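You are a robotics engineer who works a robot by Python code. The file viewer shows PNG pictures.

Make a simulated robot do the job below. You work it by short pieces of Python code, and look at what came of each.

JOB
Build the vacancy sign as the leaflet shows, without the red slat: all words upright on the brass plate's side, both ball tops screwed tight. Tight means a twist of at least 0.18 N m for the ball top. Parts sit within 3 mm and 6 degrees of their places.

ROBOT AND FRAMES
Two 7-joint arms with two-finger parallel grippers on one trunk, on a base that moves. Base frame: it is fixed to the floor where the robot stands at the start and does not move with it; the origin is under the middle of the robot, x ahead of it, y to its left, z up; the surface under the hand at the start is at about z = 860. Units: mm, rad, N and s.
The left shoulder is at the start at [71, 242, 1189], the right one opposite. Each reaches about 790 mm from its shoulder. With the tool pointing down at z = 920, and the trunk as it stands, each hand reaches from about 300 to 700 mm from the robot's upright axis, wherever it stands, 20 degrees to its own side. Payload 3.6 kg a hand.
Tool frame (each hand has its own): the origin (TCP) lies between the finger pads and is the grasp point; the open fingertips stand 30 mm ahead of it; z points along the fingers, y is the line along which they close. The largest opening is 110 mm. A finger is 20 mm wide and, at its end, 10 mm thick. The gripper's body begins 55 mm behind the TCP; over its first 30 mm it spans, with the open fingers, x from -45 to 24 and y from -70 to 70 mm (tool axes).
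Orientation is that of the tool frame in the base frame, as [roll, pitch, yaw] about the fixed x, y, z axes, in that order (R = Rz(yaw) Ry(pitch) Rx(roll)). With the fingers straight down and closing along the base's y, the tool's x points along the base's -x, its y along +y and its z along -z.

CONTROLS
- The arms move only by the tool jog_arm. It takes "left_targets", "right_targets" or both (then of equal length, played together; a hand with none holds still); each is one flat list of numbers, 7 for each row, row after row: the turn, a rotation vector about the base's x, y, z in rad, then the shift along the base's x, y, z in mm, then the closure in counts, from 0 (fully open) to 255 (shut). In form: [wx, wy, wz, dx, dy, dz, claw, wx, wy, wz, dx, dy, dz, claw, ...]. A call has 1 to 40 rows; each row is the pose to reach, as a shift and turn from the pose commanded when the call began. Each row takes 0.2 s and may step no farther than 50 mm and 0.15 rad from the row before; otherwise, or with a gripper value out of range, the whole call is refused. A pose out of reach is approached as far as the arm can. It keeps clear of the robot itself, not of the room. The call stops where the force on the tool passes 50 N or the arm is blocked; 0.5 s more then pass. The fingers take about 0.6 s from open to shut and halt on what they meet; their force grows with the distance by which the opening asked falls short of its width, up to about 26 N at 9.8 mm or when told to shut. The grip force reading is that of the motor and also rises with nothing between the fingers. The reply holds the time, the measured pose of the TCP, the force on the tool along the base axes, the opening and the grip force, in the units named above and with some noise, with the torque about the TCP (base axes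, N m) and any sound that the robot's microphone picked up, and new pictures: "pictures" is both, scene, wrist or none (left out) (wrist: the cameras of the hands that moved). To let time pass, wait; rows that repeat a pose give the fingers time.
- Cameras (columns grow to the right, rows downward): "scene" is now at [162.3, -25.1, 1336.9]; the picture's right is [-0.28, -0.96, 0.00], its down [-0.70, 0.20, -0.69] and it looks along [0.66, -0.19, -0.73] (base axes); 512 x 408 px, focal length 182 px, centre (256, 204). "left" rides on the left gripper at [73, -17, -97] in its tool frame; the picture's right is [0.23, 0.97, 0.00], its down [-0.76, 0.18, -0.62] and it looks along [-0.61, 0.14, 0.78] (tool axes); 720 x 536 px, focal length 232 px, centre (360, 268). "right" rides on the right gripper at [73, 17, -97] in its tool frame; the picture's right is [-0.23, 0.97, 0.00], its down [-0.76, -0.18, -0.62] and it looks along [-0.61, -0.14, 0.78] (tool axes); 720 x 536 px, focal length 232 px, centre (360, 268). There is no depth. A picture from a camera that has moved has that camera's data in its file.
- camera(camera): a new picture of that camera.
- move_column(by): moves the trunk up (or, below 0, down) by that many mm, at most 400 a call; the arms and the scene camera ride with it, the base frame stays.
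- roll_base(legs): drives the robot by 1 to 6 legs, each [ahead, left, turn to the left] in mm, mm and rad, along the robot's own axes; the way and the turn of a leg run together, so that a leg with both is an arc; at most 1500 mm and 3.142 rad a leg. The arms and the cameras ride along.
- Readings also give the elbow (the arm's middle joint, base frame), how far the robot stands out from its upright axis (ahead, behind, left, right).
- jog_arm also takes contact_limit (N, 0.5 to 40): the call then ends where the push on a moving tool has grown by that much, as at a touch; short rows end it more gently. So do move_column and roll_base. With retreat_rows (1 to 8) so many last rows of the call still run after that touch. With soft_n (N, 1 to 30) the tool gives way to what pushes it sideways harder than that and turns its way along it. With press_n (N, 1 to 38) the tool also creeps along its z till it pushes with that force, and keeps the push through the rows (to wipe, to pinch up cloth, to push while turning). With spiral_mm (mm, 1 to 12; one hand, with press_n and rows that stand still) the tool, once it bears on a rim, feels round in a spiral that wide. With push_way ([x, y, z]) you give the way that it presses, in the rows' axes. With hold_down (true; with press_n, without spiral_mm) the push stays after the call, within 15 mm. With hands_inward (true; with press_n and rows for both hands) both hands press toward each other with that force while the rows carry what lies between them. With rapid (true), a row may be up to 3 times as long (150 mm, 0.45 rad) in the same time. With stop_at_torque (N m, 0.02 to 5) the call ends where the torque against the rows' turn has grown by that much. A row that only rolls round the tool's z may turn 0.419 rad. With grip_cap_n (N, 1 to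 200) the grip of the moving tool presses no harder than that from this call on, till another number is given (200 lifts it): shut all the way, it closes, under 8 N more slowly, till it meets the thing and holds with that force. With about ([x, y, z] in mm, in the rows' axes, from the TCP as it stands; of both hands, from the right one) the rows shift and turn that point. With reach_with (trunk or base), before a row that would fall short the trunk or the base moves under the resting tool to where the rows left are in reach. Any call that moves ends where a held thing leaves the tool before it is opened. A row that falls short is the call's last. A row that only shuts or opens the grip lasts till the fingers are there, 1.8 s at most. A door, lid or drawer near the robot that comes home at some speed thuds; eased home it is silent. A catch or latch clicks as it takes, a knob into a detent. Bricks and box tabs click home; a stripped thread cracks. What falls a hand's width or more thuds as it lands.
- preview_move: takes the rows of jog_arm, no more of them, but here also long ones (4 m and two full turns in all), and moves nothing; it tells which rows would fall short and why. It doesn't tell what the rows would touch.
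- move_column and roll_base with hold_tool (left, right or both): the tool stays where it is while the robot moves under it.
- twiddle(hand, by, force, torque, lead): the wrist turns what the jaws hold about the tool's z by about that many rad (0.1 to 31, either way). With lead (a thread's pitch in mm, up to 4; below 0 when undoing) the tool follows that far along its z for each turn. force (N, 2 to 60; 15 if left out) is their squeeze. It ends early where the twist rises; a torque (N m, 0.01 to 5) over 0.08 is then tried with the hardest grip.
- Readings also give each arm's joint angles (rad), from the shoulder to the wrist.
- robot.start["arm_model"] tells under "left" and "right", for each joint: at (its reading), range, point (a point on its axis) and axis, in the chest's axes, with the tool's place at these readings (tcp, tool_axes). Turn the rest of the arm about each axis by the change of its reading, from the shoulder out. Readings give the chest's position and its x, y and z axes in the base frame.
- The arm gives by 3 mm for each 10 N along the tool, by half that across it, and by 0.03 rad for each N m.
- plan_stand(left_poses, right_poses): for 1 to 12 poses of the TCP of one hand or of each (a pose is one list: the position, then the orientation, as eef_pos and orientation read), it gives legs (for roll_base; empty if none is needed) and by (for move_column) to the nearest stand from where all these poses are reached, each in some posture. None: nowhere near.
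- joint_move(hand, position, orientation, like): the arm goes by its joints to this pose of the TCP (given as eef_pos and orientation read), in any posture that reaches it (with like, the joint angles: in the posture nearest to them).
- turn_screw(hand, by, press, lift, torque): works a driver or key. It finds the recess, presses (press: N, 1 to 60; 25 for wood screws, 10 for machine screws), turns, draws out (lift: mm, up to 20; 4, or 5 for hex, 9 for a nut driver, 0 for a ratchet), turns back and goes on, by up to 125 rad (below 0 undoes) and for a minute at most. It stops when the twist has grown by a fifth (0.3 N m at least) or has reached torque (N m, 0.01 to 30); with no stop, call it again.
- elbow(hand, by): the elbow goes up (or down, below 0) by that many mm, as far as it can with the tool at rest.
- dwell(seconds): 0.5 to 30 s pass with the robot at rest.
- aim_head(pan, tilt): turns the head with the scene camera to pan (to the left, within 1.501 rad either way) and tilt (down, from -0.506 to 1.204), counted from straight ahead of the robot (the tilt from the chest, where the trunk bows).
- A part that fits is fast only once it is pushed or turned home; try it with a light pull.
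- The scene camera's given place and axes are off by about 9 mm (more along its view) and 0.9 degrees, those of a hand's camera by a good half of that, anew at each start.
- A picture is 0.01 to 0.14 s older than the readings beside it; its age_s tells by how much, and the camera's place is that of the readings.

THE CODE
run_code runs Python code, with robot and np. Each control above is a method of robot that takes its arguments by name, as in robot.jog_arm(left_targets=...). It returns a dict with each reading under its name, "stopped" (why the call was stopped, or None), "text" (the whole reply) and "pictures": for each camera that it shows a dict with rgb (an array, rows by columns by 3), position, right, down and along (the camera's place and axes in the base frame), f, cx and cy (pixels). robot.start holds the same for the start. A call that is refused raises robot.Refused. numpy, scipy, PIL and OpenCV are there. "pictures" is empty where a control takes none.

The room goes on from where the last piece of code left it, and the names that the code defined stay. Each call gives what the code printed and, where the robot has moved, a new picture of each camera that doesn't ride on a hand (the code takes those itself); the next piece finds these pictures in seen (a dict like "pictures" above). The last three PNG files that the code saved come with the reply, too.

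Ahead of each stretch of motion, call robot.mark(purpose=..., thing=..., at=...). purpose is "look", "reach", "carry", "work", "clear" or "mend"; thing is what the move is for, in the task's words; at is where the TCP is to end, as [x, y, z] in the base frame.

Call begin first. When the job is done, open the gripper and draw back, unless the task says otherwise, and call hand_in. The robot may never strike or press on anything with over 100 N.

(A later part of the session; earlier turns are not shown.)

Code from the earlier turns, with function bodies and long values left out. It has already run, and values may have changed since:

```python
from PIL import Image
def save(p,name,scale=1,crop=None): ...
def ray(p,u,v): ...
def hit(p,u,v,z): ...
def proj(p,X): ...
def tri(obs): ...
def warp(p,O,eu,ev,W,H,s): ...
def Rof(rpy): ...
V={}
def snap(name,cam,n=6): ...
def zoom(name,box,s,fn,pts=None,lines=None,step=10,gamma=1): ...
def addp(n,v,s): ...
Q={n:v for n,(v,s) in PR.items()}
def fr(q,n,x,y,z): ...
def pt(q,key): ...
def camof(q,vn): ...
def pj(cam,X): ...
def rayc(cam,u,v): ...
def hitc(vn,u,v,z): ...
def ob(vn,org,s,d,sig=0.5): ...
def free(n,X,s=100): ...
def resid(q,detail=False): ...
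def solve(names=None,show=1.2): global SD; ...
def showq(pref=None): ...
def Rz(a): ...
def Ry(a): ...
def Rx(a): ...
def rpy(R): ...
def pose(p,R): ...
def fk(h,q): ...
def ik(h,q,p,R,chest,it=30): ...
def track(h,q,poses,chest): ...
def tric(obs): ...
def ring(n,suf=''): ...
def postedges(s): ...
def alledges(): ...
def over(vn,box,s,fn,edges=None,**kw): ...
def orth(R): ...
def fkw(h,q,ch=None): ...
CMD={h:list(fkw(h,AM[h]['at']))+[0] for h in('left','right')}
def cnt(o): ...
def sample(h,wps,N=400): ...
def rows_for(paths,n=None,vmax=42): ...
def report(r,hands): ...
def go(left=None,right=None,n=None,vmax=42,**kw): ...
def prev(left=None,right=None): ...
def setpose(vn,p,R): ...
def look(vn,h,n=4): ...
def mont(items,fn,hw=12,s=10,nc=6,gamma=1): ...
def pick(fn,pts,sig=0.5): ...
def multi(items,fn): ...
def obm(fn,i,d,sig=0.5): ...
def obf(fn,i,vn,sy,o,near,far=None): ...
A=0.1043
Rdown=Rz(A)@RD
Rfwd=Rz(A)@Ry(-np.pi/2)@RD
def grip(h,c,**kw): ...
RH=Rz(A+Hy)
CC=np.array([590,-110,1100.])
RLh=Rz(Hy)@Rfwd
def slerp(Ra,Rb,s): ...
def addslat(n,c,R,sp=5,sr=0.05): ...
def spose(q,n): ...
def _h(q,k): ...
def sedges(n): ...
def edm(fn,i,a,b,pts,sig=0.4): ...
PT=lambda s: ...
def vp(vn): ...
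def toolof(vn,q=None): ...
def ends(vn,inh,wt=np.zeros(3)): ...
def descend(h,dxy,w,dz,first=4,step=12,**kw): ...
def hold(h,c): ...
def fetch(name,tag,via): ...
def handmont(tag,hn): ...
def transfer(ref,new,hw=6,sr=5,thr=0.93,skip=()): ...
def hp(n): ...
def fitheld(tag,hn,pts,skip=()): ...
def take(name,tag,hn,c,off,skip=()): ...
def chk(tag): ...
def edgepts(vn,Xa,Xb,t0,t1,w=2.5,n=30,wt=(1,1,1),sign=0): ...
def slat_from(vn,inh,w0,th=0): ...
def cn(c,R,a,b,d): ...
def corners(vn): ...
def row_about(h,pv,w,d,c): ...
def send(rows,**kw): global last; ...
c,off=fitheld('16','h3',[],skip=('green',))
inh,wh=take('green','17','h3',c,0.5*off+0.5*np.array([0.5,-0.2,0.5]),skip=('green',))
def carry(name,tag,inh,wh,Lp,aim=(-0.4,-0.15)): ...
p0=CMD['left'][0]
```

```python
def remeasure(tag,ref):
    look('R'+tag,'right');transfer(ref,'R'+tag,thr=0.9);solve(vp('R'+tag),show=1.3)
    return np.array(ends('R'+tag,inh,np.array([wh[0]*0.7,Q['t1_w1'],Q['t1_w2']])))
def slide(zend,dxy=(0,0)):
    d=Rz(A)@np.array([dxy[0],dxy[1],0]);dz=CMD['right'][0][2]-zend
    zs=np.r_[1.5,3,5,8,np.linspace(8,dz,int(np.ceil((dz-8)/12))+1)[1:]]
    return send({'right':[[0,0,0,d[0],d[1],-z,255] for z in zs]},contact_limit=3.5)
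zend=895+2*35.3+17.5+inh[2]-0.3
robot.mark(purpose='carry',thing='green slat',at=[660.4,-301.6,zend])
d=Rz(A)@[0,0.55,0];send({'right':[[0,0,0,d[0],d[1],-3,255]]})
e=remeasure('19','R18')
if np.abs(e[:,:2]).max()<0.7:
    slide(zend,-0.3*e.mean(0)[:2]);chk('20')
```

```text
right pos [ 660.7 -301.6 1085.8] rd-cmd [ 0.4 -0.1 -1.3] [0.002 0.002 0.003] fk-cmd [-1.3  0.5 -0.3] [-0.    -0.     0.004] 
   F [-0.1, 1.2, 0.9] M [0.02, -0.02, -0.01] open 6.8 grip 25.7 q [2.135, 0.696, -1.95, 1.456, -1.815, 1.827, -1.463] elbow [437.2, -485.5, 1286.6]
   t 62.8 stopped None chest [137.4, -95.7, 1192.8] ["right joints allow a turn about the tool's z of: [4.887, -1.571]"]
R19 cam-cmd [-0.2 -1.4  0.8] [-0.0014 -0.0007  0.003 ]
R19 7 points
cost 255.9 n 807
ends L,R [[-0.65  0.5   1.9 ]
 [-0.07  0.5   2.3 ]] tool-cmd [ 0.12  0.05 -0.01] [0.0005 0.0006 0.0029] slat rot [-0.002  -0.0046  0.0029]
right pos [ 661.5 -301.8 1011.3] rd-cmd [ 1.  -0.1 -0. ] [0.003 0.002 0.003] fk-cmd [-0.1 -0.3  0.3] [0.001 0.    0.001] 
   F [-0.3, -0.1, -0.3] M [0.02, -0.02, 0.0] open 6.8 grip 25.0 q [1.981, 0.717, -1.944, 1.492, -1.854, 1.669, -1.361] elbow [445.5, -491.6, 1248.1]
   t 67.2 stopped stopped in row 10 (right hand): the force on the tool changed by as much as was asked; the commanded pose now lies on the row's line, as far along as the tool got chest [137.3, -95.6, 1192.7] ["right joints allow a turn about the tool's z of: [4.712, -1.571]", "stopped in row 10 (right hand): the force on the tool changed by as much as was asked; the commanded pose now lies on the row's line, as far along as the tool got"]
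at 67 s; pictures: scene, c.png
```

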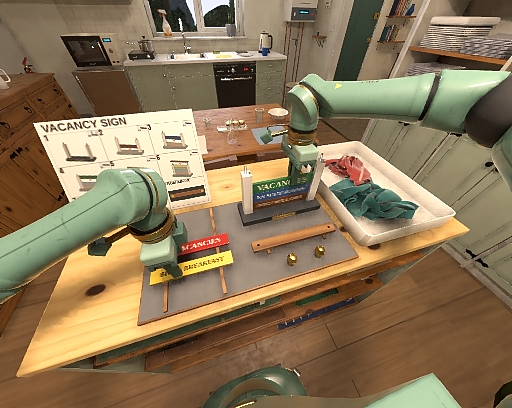

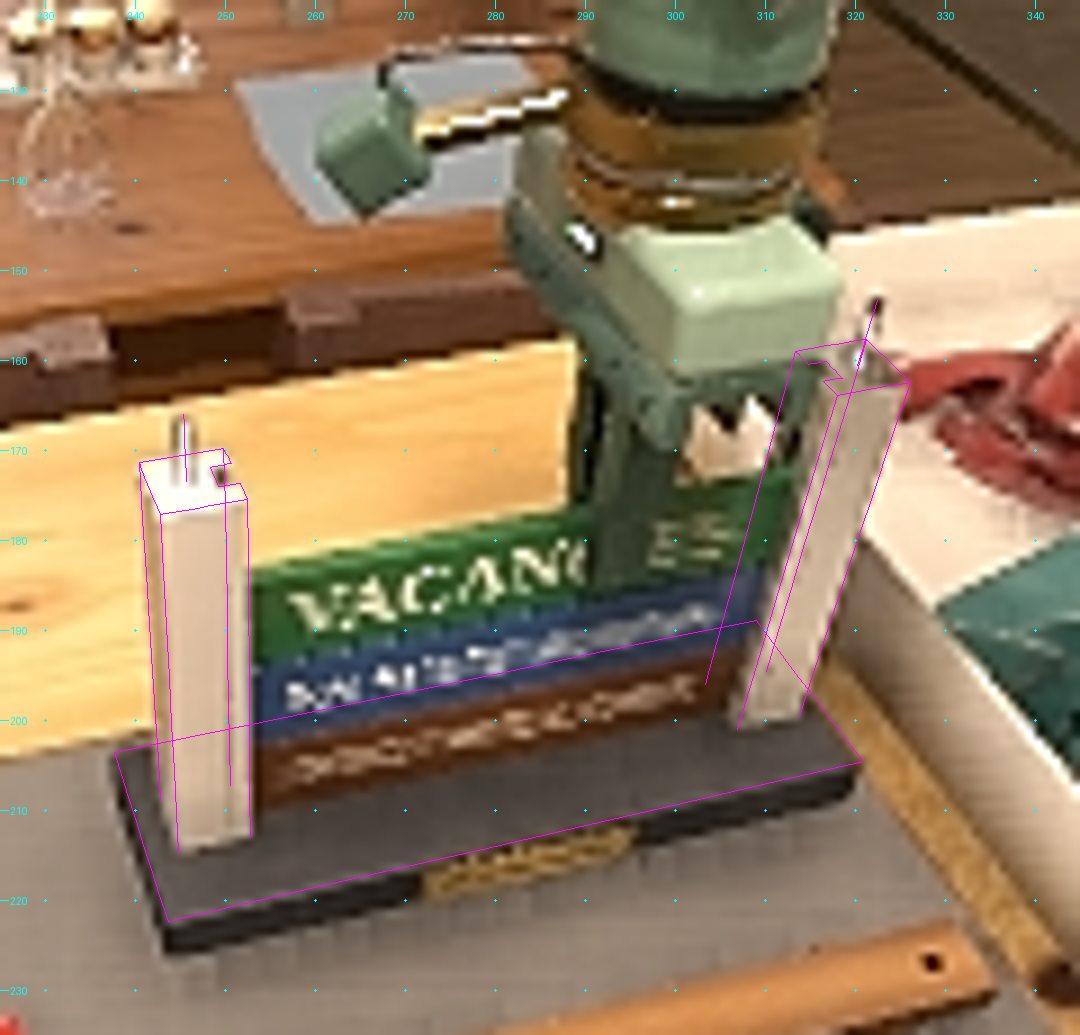

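```python
fetch('yellow','21',[515,0,990])
addslat('h4',CC+[0,-0.6,0],RH);handmont('21','h4');chk('21')
multi([('L21',(335,20,375,60),12),('L21',(425,48,465,88),12),('R21',(285,0,335,50),12,sedges('h4'))],'a.png')
```

```text
left pos [491.9  23.5 908.1] rd-cmd [ 0.5 -0.3  2.1] [-0.001 -0.001 -0.002] fk-cmd [-1.5  0.6  1.3] [-0.002  0.002 -0.004] 
   F [0.1, -0.1, -0.3] M [0.04, -0.01, 0.0] open 49.2 grip 0.0 q [1.119, 0.436, -1.182, 1.929, 1.957, -2.33, 0.607] elbow [369.6, 278.5, 1033.6]
right pos [ 659.6 -301.3 1011.4] rd-cmd [-0.9  0.4  0.1] [0.003 0.004 0.003] fk-cmd [-1.2 -1.  -0.1] [0.002 0.002 0.001] 
   F [-0.3, -0.5, 0.6] M [-0.01, 0.02, -0.03] open 29.7 grip 0.0 q [1.981, 0.721, -1.944, 1.497, -1.854, 1.669, -1.36] elbow [446.7, -492.5, 1247.7]
   t 68.4 stopped None chest [137.4, -95.7, 1192.8] ["left joints allow a turn about the tool's z of: [3.84, -2.618]", "right joints allow a turn about the tool's z of: [4.712, -1.571]"]
right pos [ 659.  -300.8 1125.1] rd-cmd [-1.5  0.9  0.1] [0.006 0.002 0.005] fk-cmd [-2.2  0.8 -0.6] [0.004 0.002 0.007] 
   F [0.5, 0.1, -0.4] M [-0.01, 0.01, -0.01] open 29.7 grip 0.1 q [2.204, 0.675, -1.95, 1.412, -1.805, 1.916, -1.531] elbow [432.7, -479.6, 1302.9]
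left pos [492.2  23.7 908.1] rd-cmd [ 0.8 -0.1  2.1] [-0.001 -0.001 -0.002] fk-cmd [-0.9  0.6  1.5] [-0.004  0.002 -0.002] 
   F [-0.5, 0.4, 0.0] M [0.02, 0.03, 0.02] open 34.7 grip 26.3 q [1.119, 0.436, -1.18, 1.927, 1.957, -2.328, 0.606] elbow [369.6, 278.5, 1033.6]
   t 69.9 stopped None chest [137.4, -95.7, 1192.8] ["left joints allow a turn about the tool's z of: [3.84, -2.618]", "right joints allow a turn about the tool's z of: [4.887, -1.396]"]
17 every row is in reach
left pos [ 571.6  -81.4 1101.8] rd-cmd [0.7 0.  1.8] [ 0.007  0.002 -0.003] fk-cmd [0.  0.7 1.1] [ 0.007  0.004 -0.004] 
   F [0.0, 0.3, -0.9] M [-0.02, 0.03, 0.01] open 34.7 grip 25.8 q [1.347, 0.281, -1.566, 2.168, 0.298, -1.97, 0.524] elbow [413.0, 235.6, 1080.6]
right pos [ 586.  -141.4 1172.9] rd-cmd [ 0.4 -1.7  0.4] [-0.001  0.003 -0.001] fk-cmd [-0.3 -0.1 -0.3] [-0.003  0.004 -0.002] 
   F [0.8, -0.4, 0.1] M [-0.03, -0.02, -0.01] open 29.7 grip 0.0 q [2.239, 0.377, -1.77, 1.487, -1.74, 1.986, -0.901] elbow [453.5, -395.0, 1335.5]
   t 73.8 stopped None chest [136.6, -96.9, 1192.7] ["left joints allow a turn about the tool's z of: [4.887, -3.316]", "right joints allow a turn about the tool's z of: [4.014, -2.094]"]
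L21 cam-cmd [ 1.1 -0.1  1.9] [ 0.0069  0.0047 -0.0045]
R21 cam-cmd [ 0.9 -1.6  1. ] [-0.0031  0.0033 -0.0006]
at 74 s; pictures: scene, b.png, c.png, a.png
```

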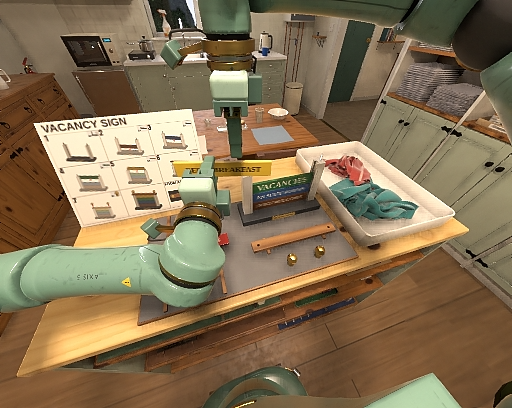

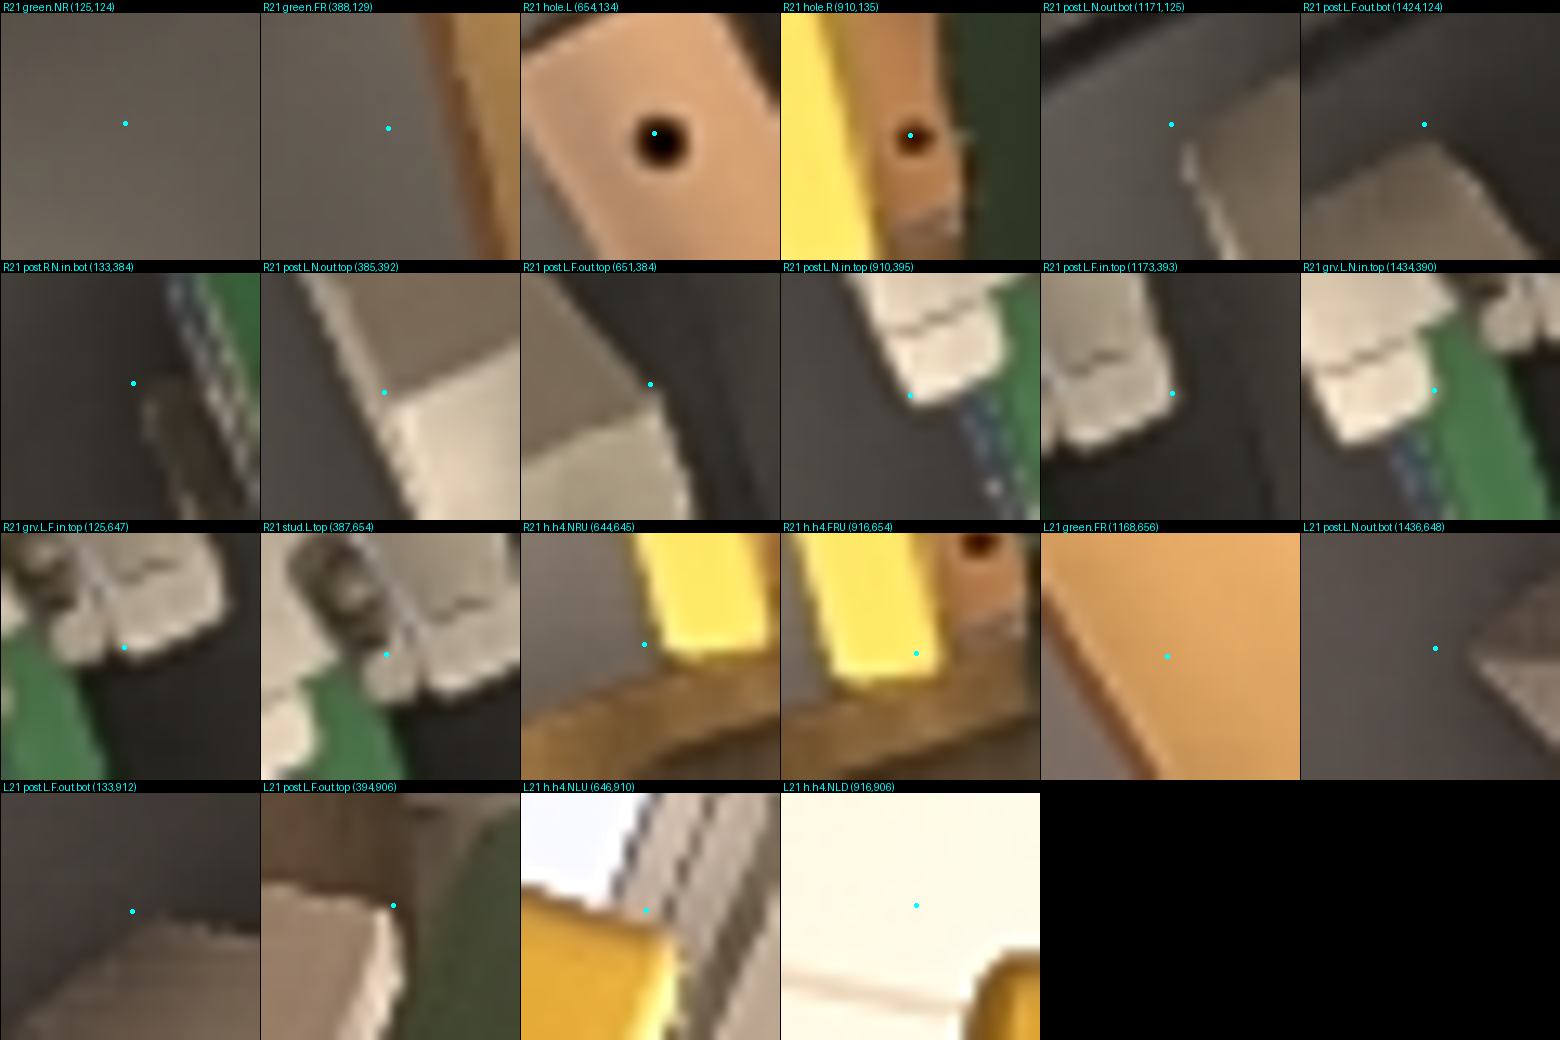

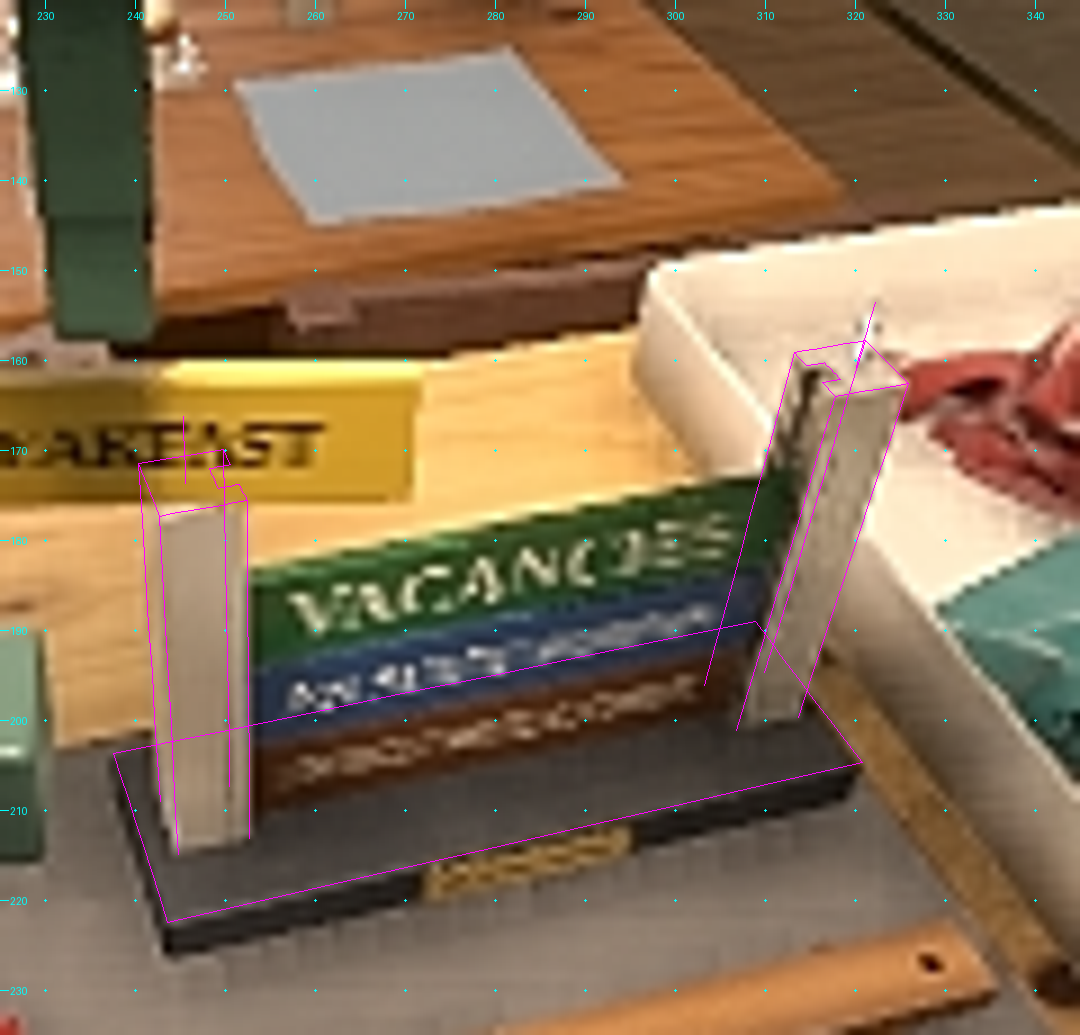

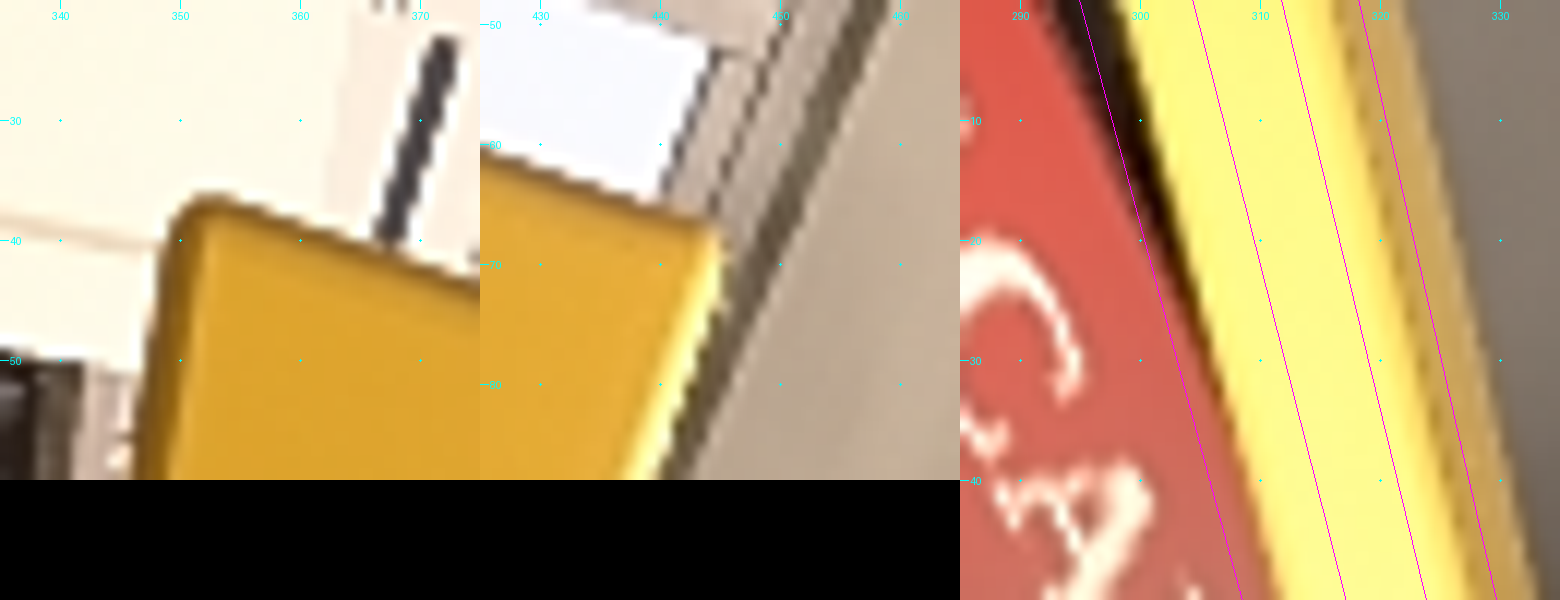

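```python
obm('a.png',0,{'h.h4.NLD':(178,186)});obm('a.png',1,{'h.h4.NLU':(729,222)})
edm('a.png',2,'h.h4.NRU','h.h4.NLU',[(1116,15),(1278,592)]);edm('a.png',2,'h.h4.FRD','h.h4.FLD',[(1403,15),(1540,592)]);edm('a.png',2,'h.h4.FRU','h.h4.FLU',[(1330,15),(1474,592)],0.7)
c,off=fitheld('21','h4',[(660,667),(945,672)],skip=('green',))
inh,wh=take('yellow','22','h4',c,0.5*off+0.5*np.array([0.2,-0.3,0.3]),skip=('green',))
```

```text
R21 11 points
L21 4 points
cost 279.1 n 851
L21_t0=-0.2650±0.55; L21_r0=-0.0001±0.00097; L21_t1=-0.0365±0.33; L21_r1=-0.0001±0.00091; L21_t2=-0.6979±0.46; L21_r2=-0.0000±0.00094; R21_t0=-0.4954±0.32; R21_r0=-0.0001±0.00089; R21_t1=-0.9537±0.32; R21_r1=-0.0005±0.0009; R21_t2=-0.0042±0.58; R21_r2=-0.0005±0.00094; h4_p0=591.4±0.28; h4_w0=-0.0010±0.0029; h4_p1=-110.4±0.42; h4_w1=-0.0065±0.0047; h4_p2=1101.5±0.53; h4_w2=-0.0011±0.0022
in left [-26.09   0.29  24.24] right tool-cmd [ 0.36 -0.75  0.12]
right pos [ 586.2 -139.6 1127.7] rd-cmd [-0.6 -0.  -0.6] [ 0.001  0.    -0.001] fk-cmd [-1.5  1.5 -1.6] [ 0.001  0.002 -0.   ] 
   F [0.7, -1.0, -1.0] M [0.04, 0.02, -0.01] open 23.0 grip 0.1 q [2.15, 0.4, -1.77, 1.564, -1.773, 1.888, -0.805] elbow [464.1, -400.0, 1312.2]
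   t 75.1 stopped None chest [136.7, -96.7, 1192.6] ["right joints allow a turn about the tool's z of: [4.363, -2.094]"]
right pos [ 586.  -140.1 1127.9] rd-cmd [-0.8 -0.5 -0.4] [ 0.001  0.001 -0.004] fk-cmd [-2.1  1.1 -0.9] [ 0.     0.002 -0.004] 
   F [0.8, 0.9, 0.5] M [0.02, 0.02, -0.14] open 7.2 grip 25.7 q [2.152, 0.401, -1.77, 1.566, -1.773, 1.89, -0.801] elbow [463.5, -400.8, 1311.2]
   t 75.6 stopped None chest [136.6, -96.8, 1192.6] ['left_mean force: [-0.92, -1.08, -0.11]', 'right_mean force: [0.81, 0.94, -0.09]', "right joints allow a turn about the tool's z of: [4.363, -2.094]"]
R22 cam-cmd [-0.7 -0.1  0.1] [-0.0004  0.0028 -0.0053]
R22 8 points
cost 285.2 n 867
R22_t0=-0.2426±0.32; R22_r0=0.0003±0.0009; R22_t1=-0.7762±0.31; R22_r1=0.0001±0.00094; R22_t2=-0.0986±0.61; R22_r2=-0.0001±0.00095
slat in tool [29.19  1.02 26.25] [-0.0014 -0.0086  0.0034]
at 76 s; pictures: scene
```

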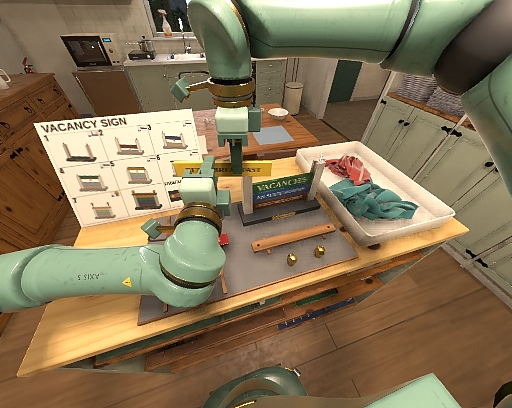

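```python
look('L22','left');transfer('L21','L22');solve(vp('L22'),show=1.3)
pa,Ra=toolof('L21');pb,Rb=toolof('L22');c,R=spose(Q,'h4');c2=pb+Rb@Ra.T@(c-pa);pT,RT=toolof('R22');i2=RT.T@(c2-pT);print('again',i2)
inh[0]=(inh[0]+i2[0])/2;inh[1]=0
p0=CMD['left'][0];RLr=Rz(-0.55)@Rfwd
Lp=[(p0+RH@[-25,8,0],RLh,cnt(55)),([535,0,1090],RLr,0)]
hover=fr(Q,'sg',-0.05,-inh[0]-0.1,Q['p_top']+4+17.5+inh[2]);Rr=Rz(0.001)@Rdown
Rp=[(hover+[-8,25,36],Rr,255),(hover+[0,0,27],Rr,255),(hover+[0,0,8],Rr,255)]
assert 'every row' in prev(Lp,Rp)
robot.mark(purpose='carry',thing='yellow slat',at=hover.tolist())
r=grip('left',cnt(55));assert r['left_opening']>50
rr=rows_for({'right':Rp},n=10)['right'];rr=np.r_[rr,[rr[-1]-[0,0,0,0,0,z,0] for z in(3.5,6,8)]]
send({'left':rows_for({'left':Lp},n=len(rr))['left'],'right':rr})
e=remeasure('23','R18');look('L23','left');save(V['L23'],'b.png',2)
```

```text
L22 cam-cmd [ 1.1 -0.2  1.8] [ 0.0063  0.0042 -0.0022]
L22 4 points
cost 289.9 n 875
again [29.30271528  1.21692717 26.36236291]
6 every row is in reach
left pos [ 572.   -81.  1101.5] rd-cmd [1.1 0.4 1.5] [ 0.005  0.004 -0.001] fk-cmd [0.4 0.5 1.5] [ 0.005  0.003 -0.002] 
   F [0.5, 0.1, 0.6] M [0.01, 0.0, 0.0] open 54.6 grip 0.0 q [1.346, 0.279, -1.564, 2.166, 0.298, -1.972, 0.525] elbow [408.9, 232.0, 1078.9]
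   t 76.3 stopped None chest [136.6, -96.8, 1192.6] ['left_mean force: [-0.36, -0.41, 0.11]', 'right_mean force: [0.47, 0.37, 0.24]', "left joints allow a turn about the tool's z of: [4.887, -3.316]"]
left pos [5.3500e+02 9.0000e-01 1.0925e+03] rd-cmd [0.  0.9 2.5] [ 0.001 -0.    -0.003] fk-cmd [-1.   1.   1.8] [ 0.002 -0.001 -0.003] 
   F [-0.5, -0.1, -0.6] M [0.03, -0.01, -0.02] open 109.9 grip 0.1 q [1.517, 0.778, -1.791, 2.45, -0.03, -1.37, 0.511] elbow [348.9, 366.0, 1139.6]
right pos [ 661.5 -301.5 1089.3] rd-cmd [ 0.9 -1.   0.4] [-0.002  0.005  0.004] fk-cmd [-0.4  0.2  0.8] [-0.001  0.003  0.001] 
   F [-0.5, 0.1, 0.7] M [0.0, -0.01, 0.03] open 7.1 grip 25.9 q [2.136, 0.688, -1.946, 1.443, -1.82, 1.843, -1.471] elbow [436.8, -487.1, 1283.3]
   t 79.4 stopped None chest [137.8, -94.8, 1192.4] ["left joints allow a turn about the tool's z of: [4.363, -4.363]", "right joints allow a turn about the tool's z of: [4.887, -1.571]"]
R23 cam-cmd [ 0.3 -2.   1. ] [-0.0024  0.005   0.0042]
R23 7 points
cost 297.6 n 889
ends L,R [[ 0.29 -0.38  4.48]
 [ 0.74 -0.38  4.9 ]] tool-cmd [ 0.85 -0.12  0.72] [-0.0017  0.005   0.0032] slat rot [-0.0021  0.0001  0.0023]
L23 cam-cmd [-1.   1.6  2.1] [ 0.0015  0.0011 -0.0023]
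at 79 s; pictures: scene, b.png
```

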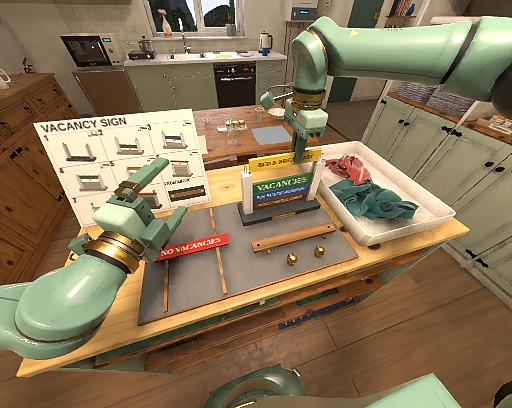

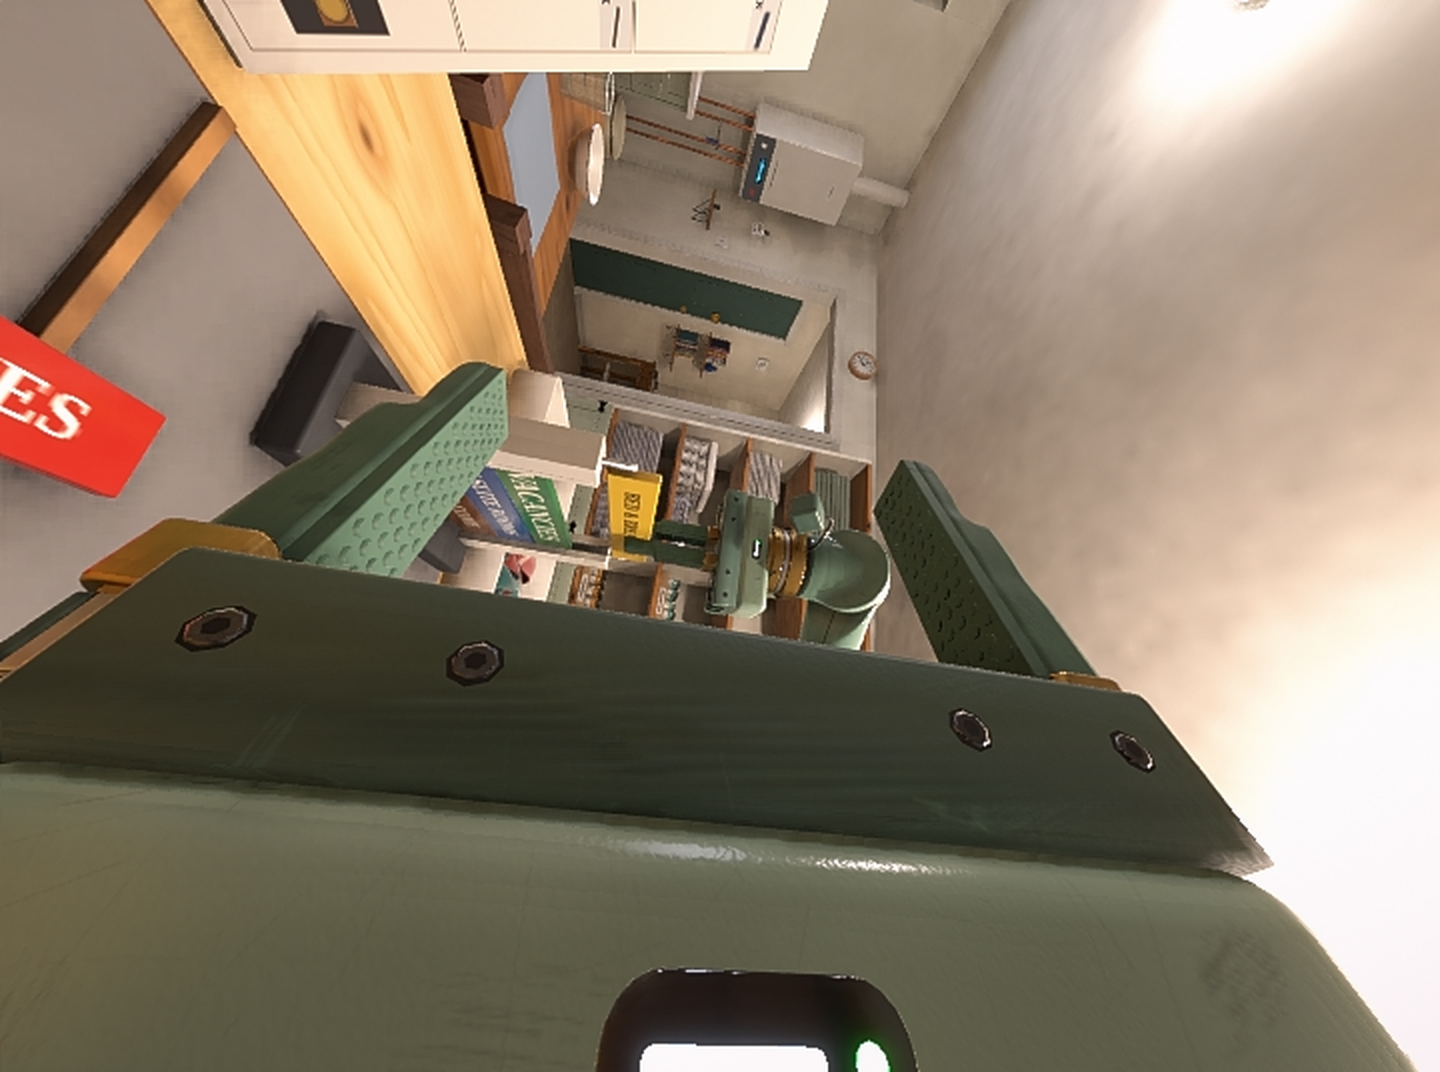

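```python
robot.mark(purpose='carry',thing='yellow slat',at=[660.3,-300.5,1045.8])
slide(1045.8,(-0.3,0));chk('24');look('L24','left');look('R24','right')
def lside(vn,fn,box=(260,200,370,300),s=12):
    Image.fromarray(V[vn]['rgb'].astype(np.uint8)).crop(box).resize(((box[2]-box[0])*s,(box[3]-box[1])*s),Image.BICUBIC).rotate(90,expand=True).save(fn)
lside('L24','b.png',s=9);save(V['R24'],'a.png',2)
```

```text
right pos [ 659.4 -300.  1047. ] rd-cmd [-0.9  0.5  0. ] [-0.     0.003  0.002] fk-cmd [-0.9  0.4  0.9] [-0.001  0.002 -0.   ] 
   F [-0.8, 0.1, 1.3] M [-0.03, 0.03, -0.04] open 7.1 grip 25.9 q [2.053, 0.707, -1.941, 1.482, -1.841, 1.752, -1.401] elbow [440.6, -490.5, 1266.4]
   t 82.4 stopped stopped in row 7 (right hand): the force on the tool changed by as much as was asked; the commanded pose now lies on the row's line, as far along as the tool got chest [137.5, -94.6, 1192.4] ["right joints allow a turn about the tool's z of: [4.887, -1.571]", "stopped in row 7 (right hand): the force on the tool changed by as much as was asked; the commanded pose now lies on the row's line, as far along as the tool got"]
L24 cam-cmd [-0.7  1.5  1.6] [ 0.0019  0.0014 -0.0017]
R24 cam-cmd [ 0.2 -0.9  1.3] [-0.0029  0.0025  0.0008]
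at 82 s; pictures: scene, c.png, b.png, a.png
```

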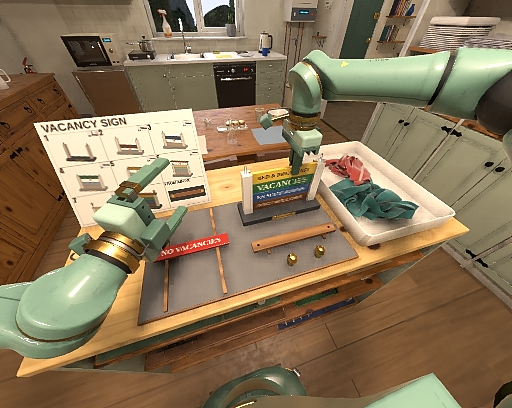

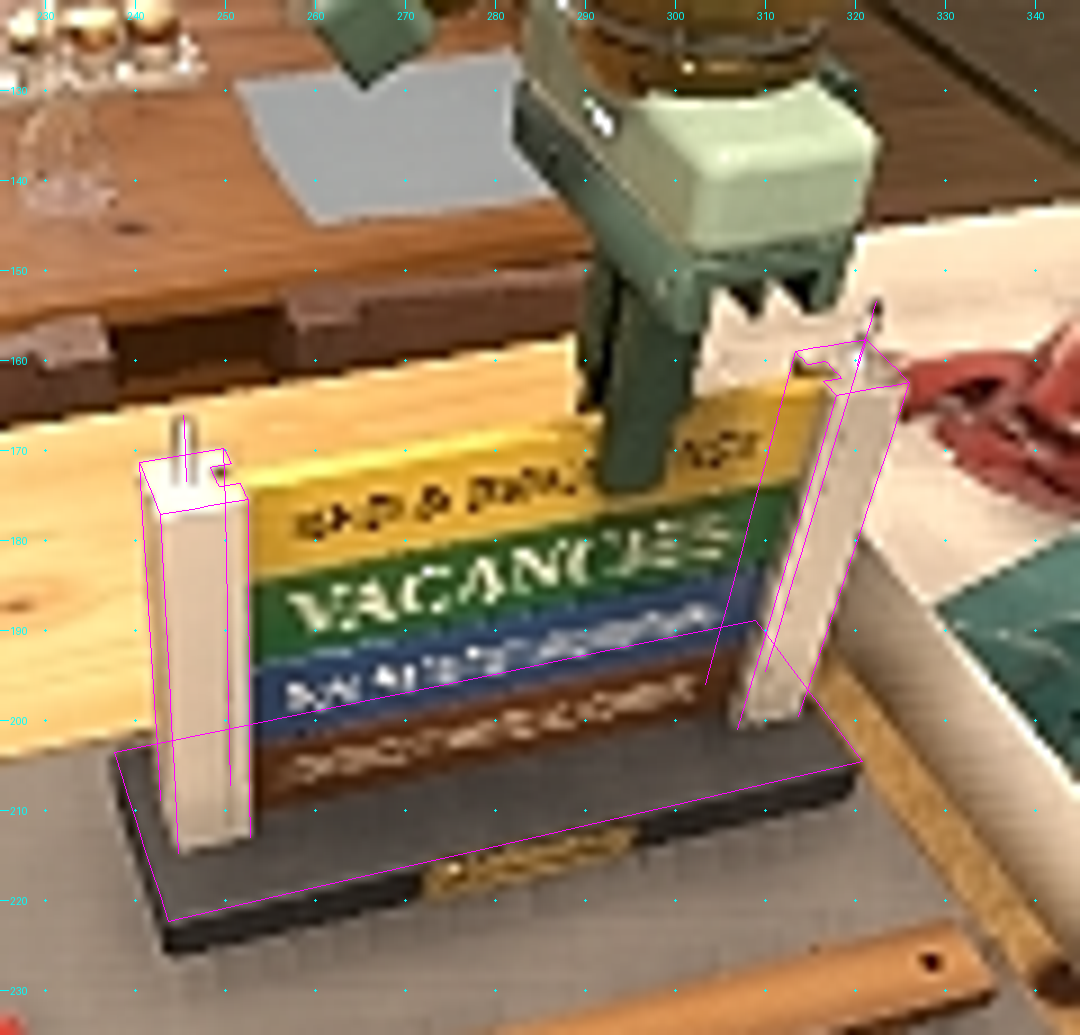

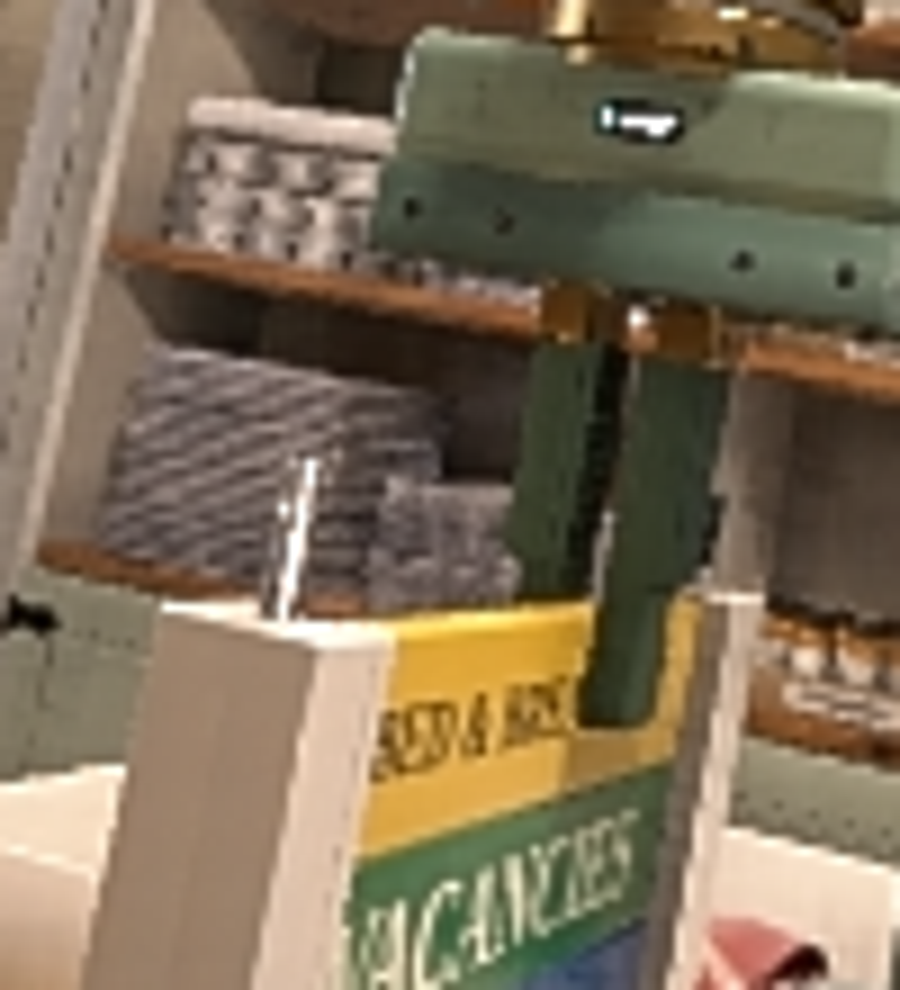

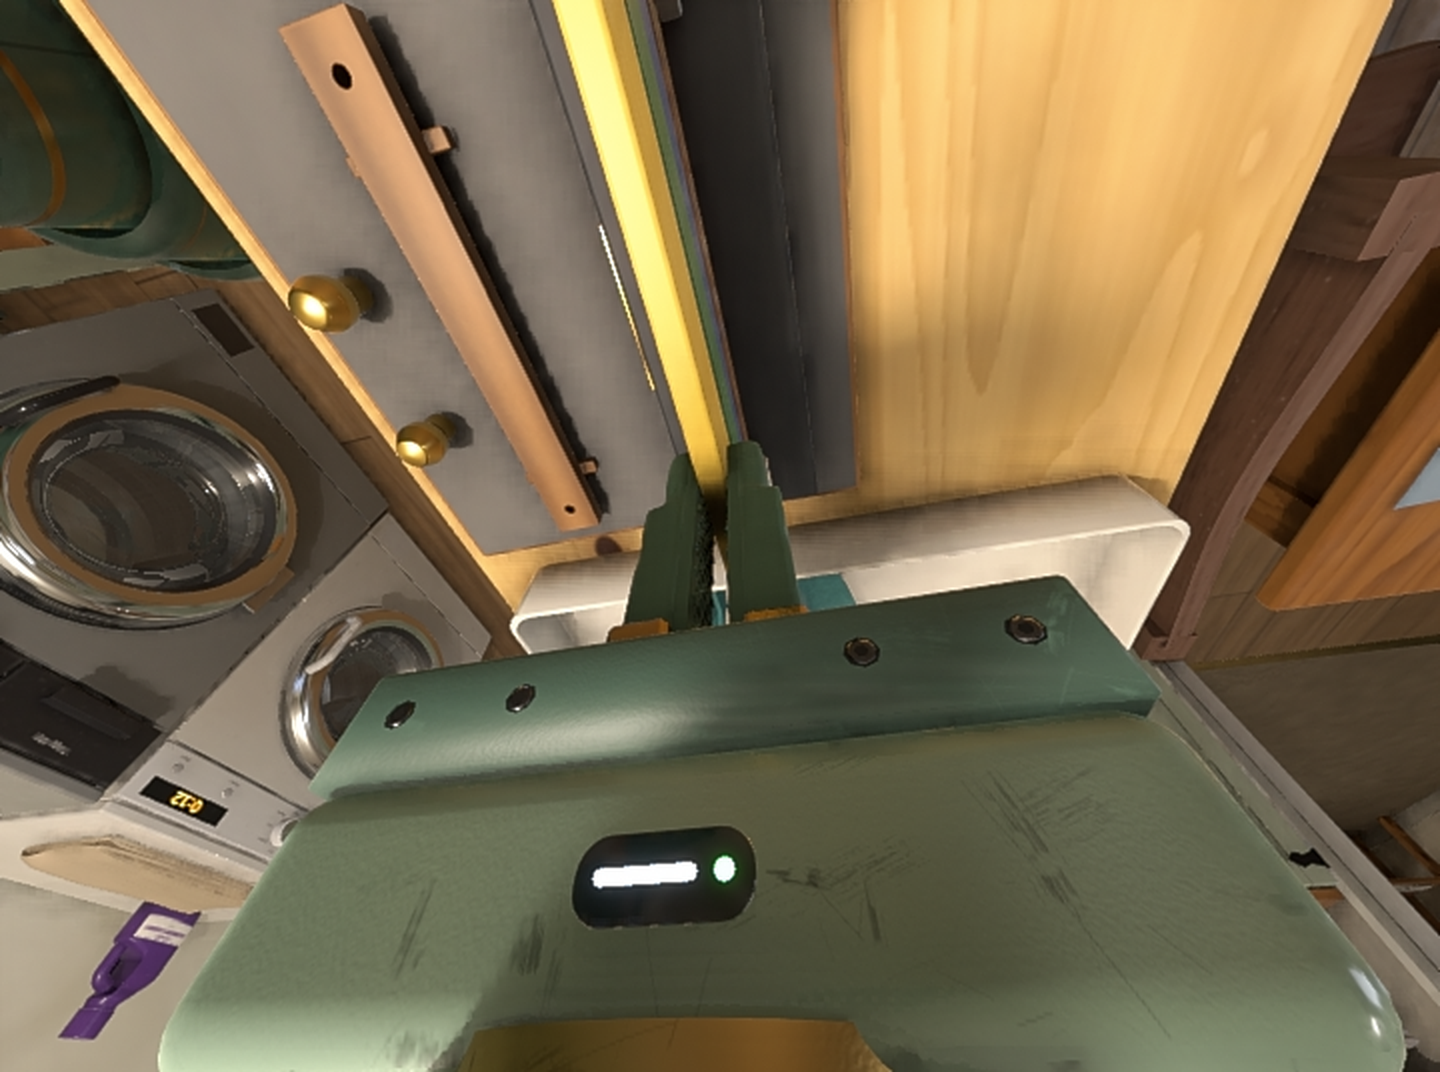

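```python
p0=CMD['right'][0].copy();pg=fr(Q,'rl',-0.4,20,906.3)
Rp=[(p0+[0,0,38],Rdown,cnt(46)),([600,-285,1092],Rdown,cnt(46)),(pg+[8,0,120],Rdown,cnt(46)),(pg+[0,0,35],Rdown,cnt(46)),(pg,Rdown,cnt(46))]
assert 'every row' in prev(right=Rp)
robot.mark(purpose='clear',thing='yellow slat',at=(p0+[0,0,38]).tolist())
r=grip('right',cnt(46));assert r['right_opening']>40
robot.mark(purpose='reach',thing='top rail',at=pg.tolist())
go(right=Rp,vmax=36)
look('R25','right');over('R25',(0,0,720,400),2,'a.png',edges=ring('rl')+ring('sg'),step=50)
mont([('R25',k) for k in['hole.L','ballL','ballR']],'b.png',hw=32,s=8,nc=3)
```

```text
11 every row is in reach
right pos [ 660.2 -302.7 1047.2] rd-cmd [-0.1 -2.2  0.2] [-0.     0.004  0.002] fk-cmd [-1.2 -0.9  0. ] [-0.003  0.002 -0.001] 
   F [-0.4, 0.2, -0.1] M [0.02, -0.02, -0.01] open 46.1 grip 0.1 q [2.053, 0.71, -1.943, 1.485, -1.843, 1.751, -1.4] elbow [441.2, -488.0, 1262.5]
   t 82.9 stopped None chest [137.7, -94.7, 1192.3] ['left_mean force: [0.12, 0.08, -0.04]', 'right_mean force: [-0.33, -0.1, 0.78]', "right joints allow a turn about the tool's z of: [4.887, -1.571]"]
right pos [ 530.1 -264.1  907. ] rd-cmd [-0.3 -0.8  0.7] [-0.     0.004  0.003] fk-cmd [-1.4 -0.4  0.6] [-0.003  0.003  0.002] 
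   F [-0.2, 0.6, 0.1] M [0.0, -0.03, 0.0] open 46.1 grip 0.0 q [1.782, 0.822, -1.967, 2.028, -2.11, 1.475, -0.784] elbow [435.4, -518.7, 1195.2]
   t 85.9 stopped None chest [137.7, -94.9, 1192.4] ["right joints allow a turn about the tool's z of: [4.363, -2.269]"]
R25 cam-cmd [-1.9 -1.2  0.7] [-0.0021  0.0036  0.0009]
at 86 s; pictures: scene, a.png, b.png
```

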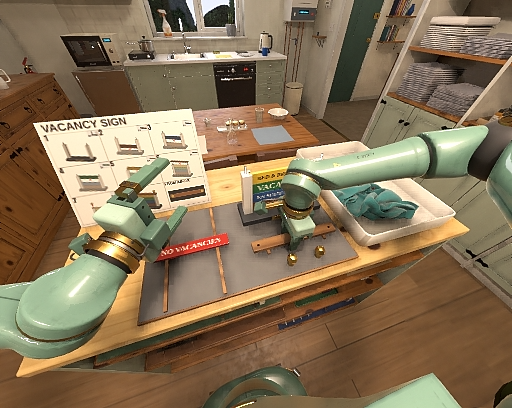

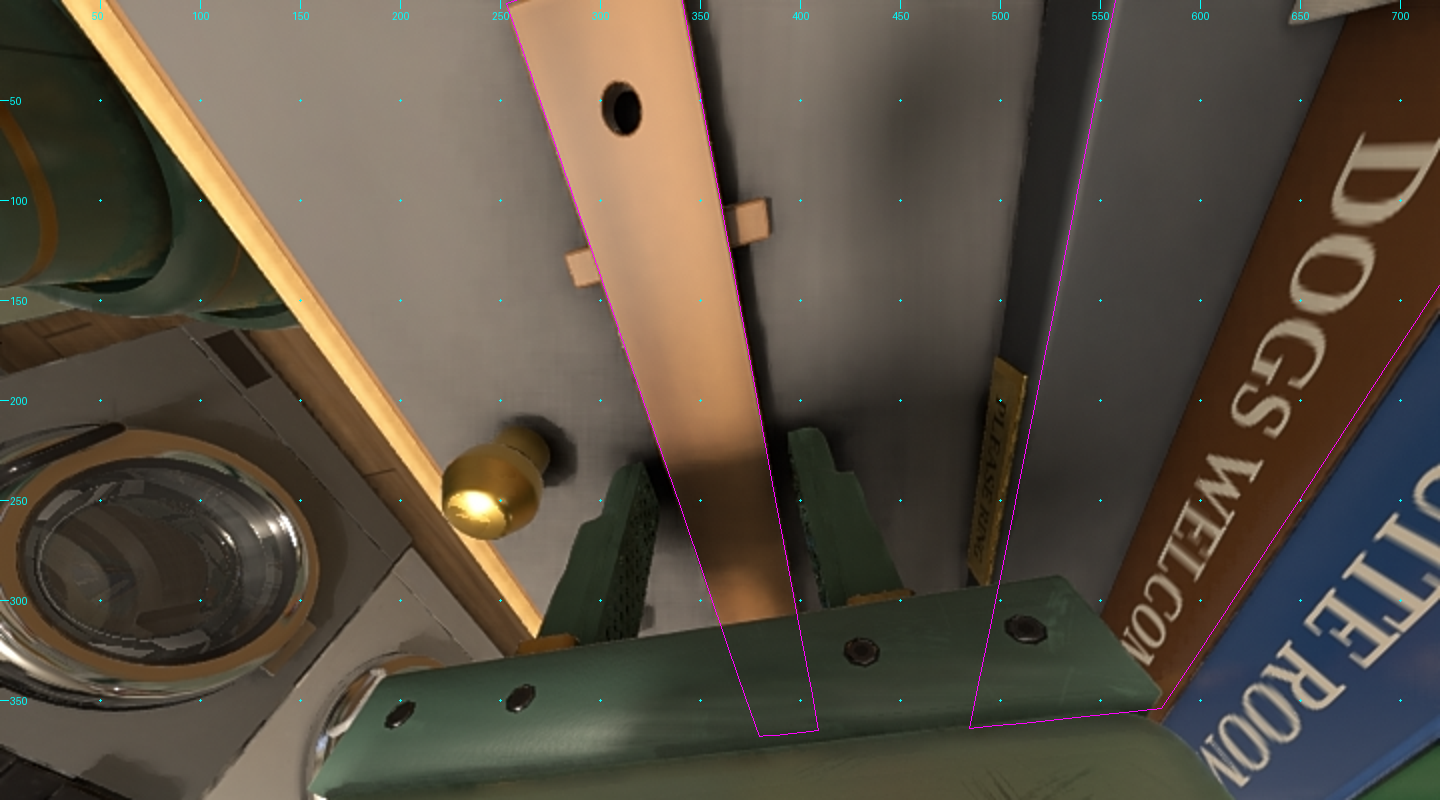

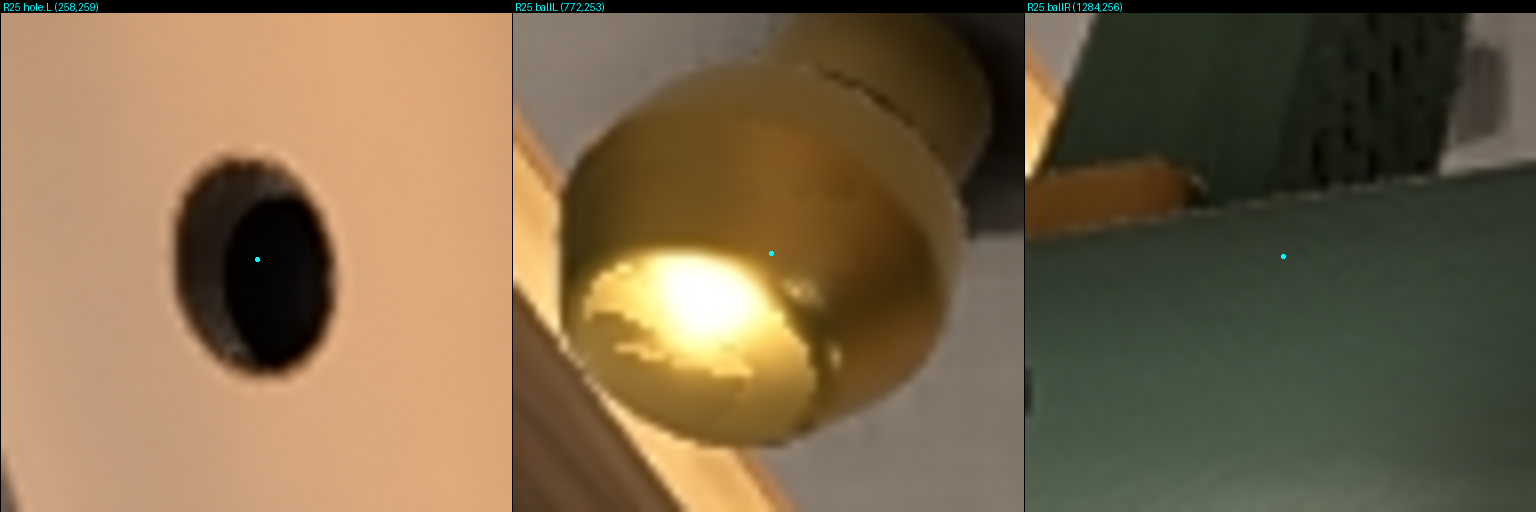

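```python
pick('b.png',[(254,266)],0.4)
r=grip('right',255);assert 26<r['right_opening']<33
look('R26','right')
hover=fr(Q,'sg',-0.3,19.5,1096.5)
Rp=[(pg+[0,0,35],Rdown,255),([560,-260,1065],Rdown,255),([625,-255,1113],Rdown,255),(hover+[0,0,15],Rdown,255),(hover+[0,0,6],Rdown,255)]
assert 'every row' in prev(right=Rp)
robot.mark(purpose='carry',thing='top rail',at=hover.tolist())
rr=rows_for({'right':Rp})['right'];rr=np.r_[rr,[rr[-1]-[0,0,0,0,0,z,0] for z in(3.5,6)]]
send({'right':rr})
look('R27','right');look('L27','left');look('S27','scene')
over('R27',(0,0,720,400),2,'a.png',edges=ring('sg')+postedges('L')+ring('bd'),step=50)
multi([('R26',(275,20,345,90),11),('R27',(275,20,345,90),11)],'b.png');lside('L27','c.png',s=9)
```

```text
right pos [ 529.5 -263.6  908.2] rd-cmd [-0.9 -0.3  1.9] [-0.     0.004  0.003] fk-cmd [-1.7  0.3  1.2] [-0.001  0.002  0.004] 
   F [0.4, -0.2, 0.9] M [0.02, 0.01, -0.02] open 29.3 grip 25.5 q [1.782, 0.822, -1.965, 2.03, -2.11, 1.475, -0.784] elbow [435.4, -518.7, 1195.2]
   t 86.5 stopped None chest [137.7, -94.7, 1192.3] ['left_mean force: [0.34, -0.05, 0.03]', 'right_mean force: [-0.04, -0.31, 0.04]', "right joints allow a turn about the tool's z of: [4.363, -2.269]"]
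R26 cam-cmd [-0.4 -0.7  1.9] [-0.0014  0.0038  0.0015]
9 every row is in reach
right pos [ 655.2 -251.6 1097.3] rd-cmd [-0.1  0.4  0.8] [0.002 0.001 0.001] fk-cmd [-1.1  0.3  0.5] [ 0.     0.001 -0.   ] 
   F [-0.1, 0.4, -1.3] M [0.04, 0.01, -0.01] open 29.3 grip 25.7 q [2.122, 0.592, -1.899, 1.438, -1.812, 1.852, -1.375] elbow [451.4, -458.1, 1290.2]
   t 89.1 stopped None chest [137.7, -94.8, 1192.5] ["right joints allow a turn about the tool's z of: [4.887, -1.571]"]
R27 cam-cmd [ 0.  -0.2  1.1] [ 0.0008 -0.0006 -0.0007]
L27 cam-cmd [-0.5  1.5  1.6] [ 0.002   0.0015 -0.0018]
at 89 s; pictures: scene, a.png, b.png, c.png
```

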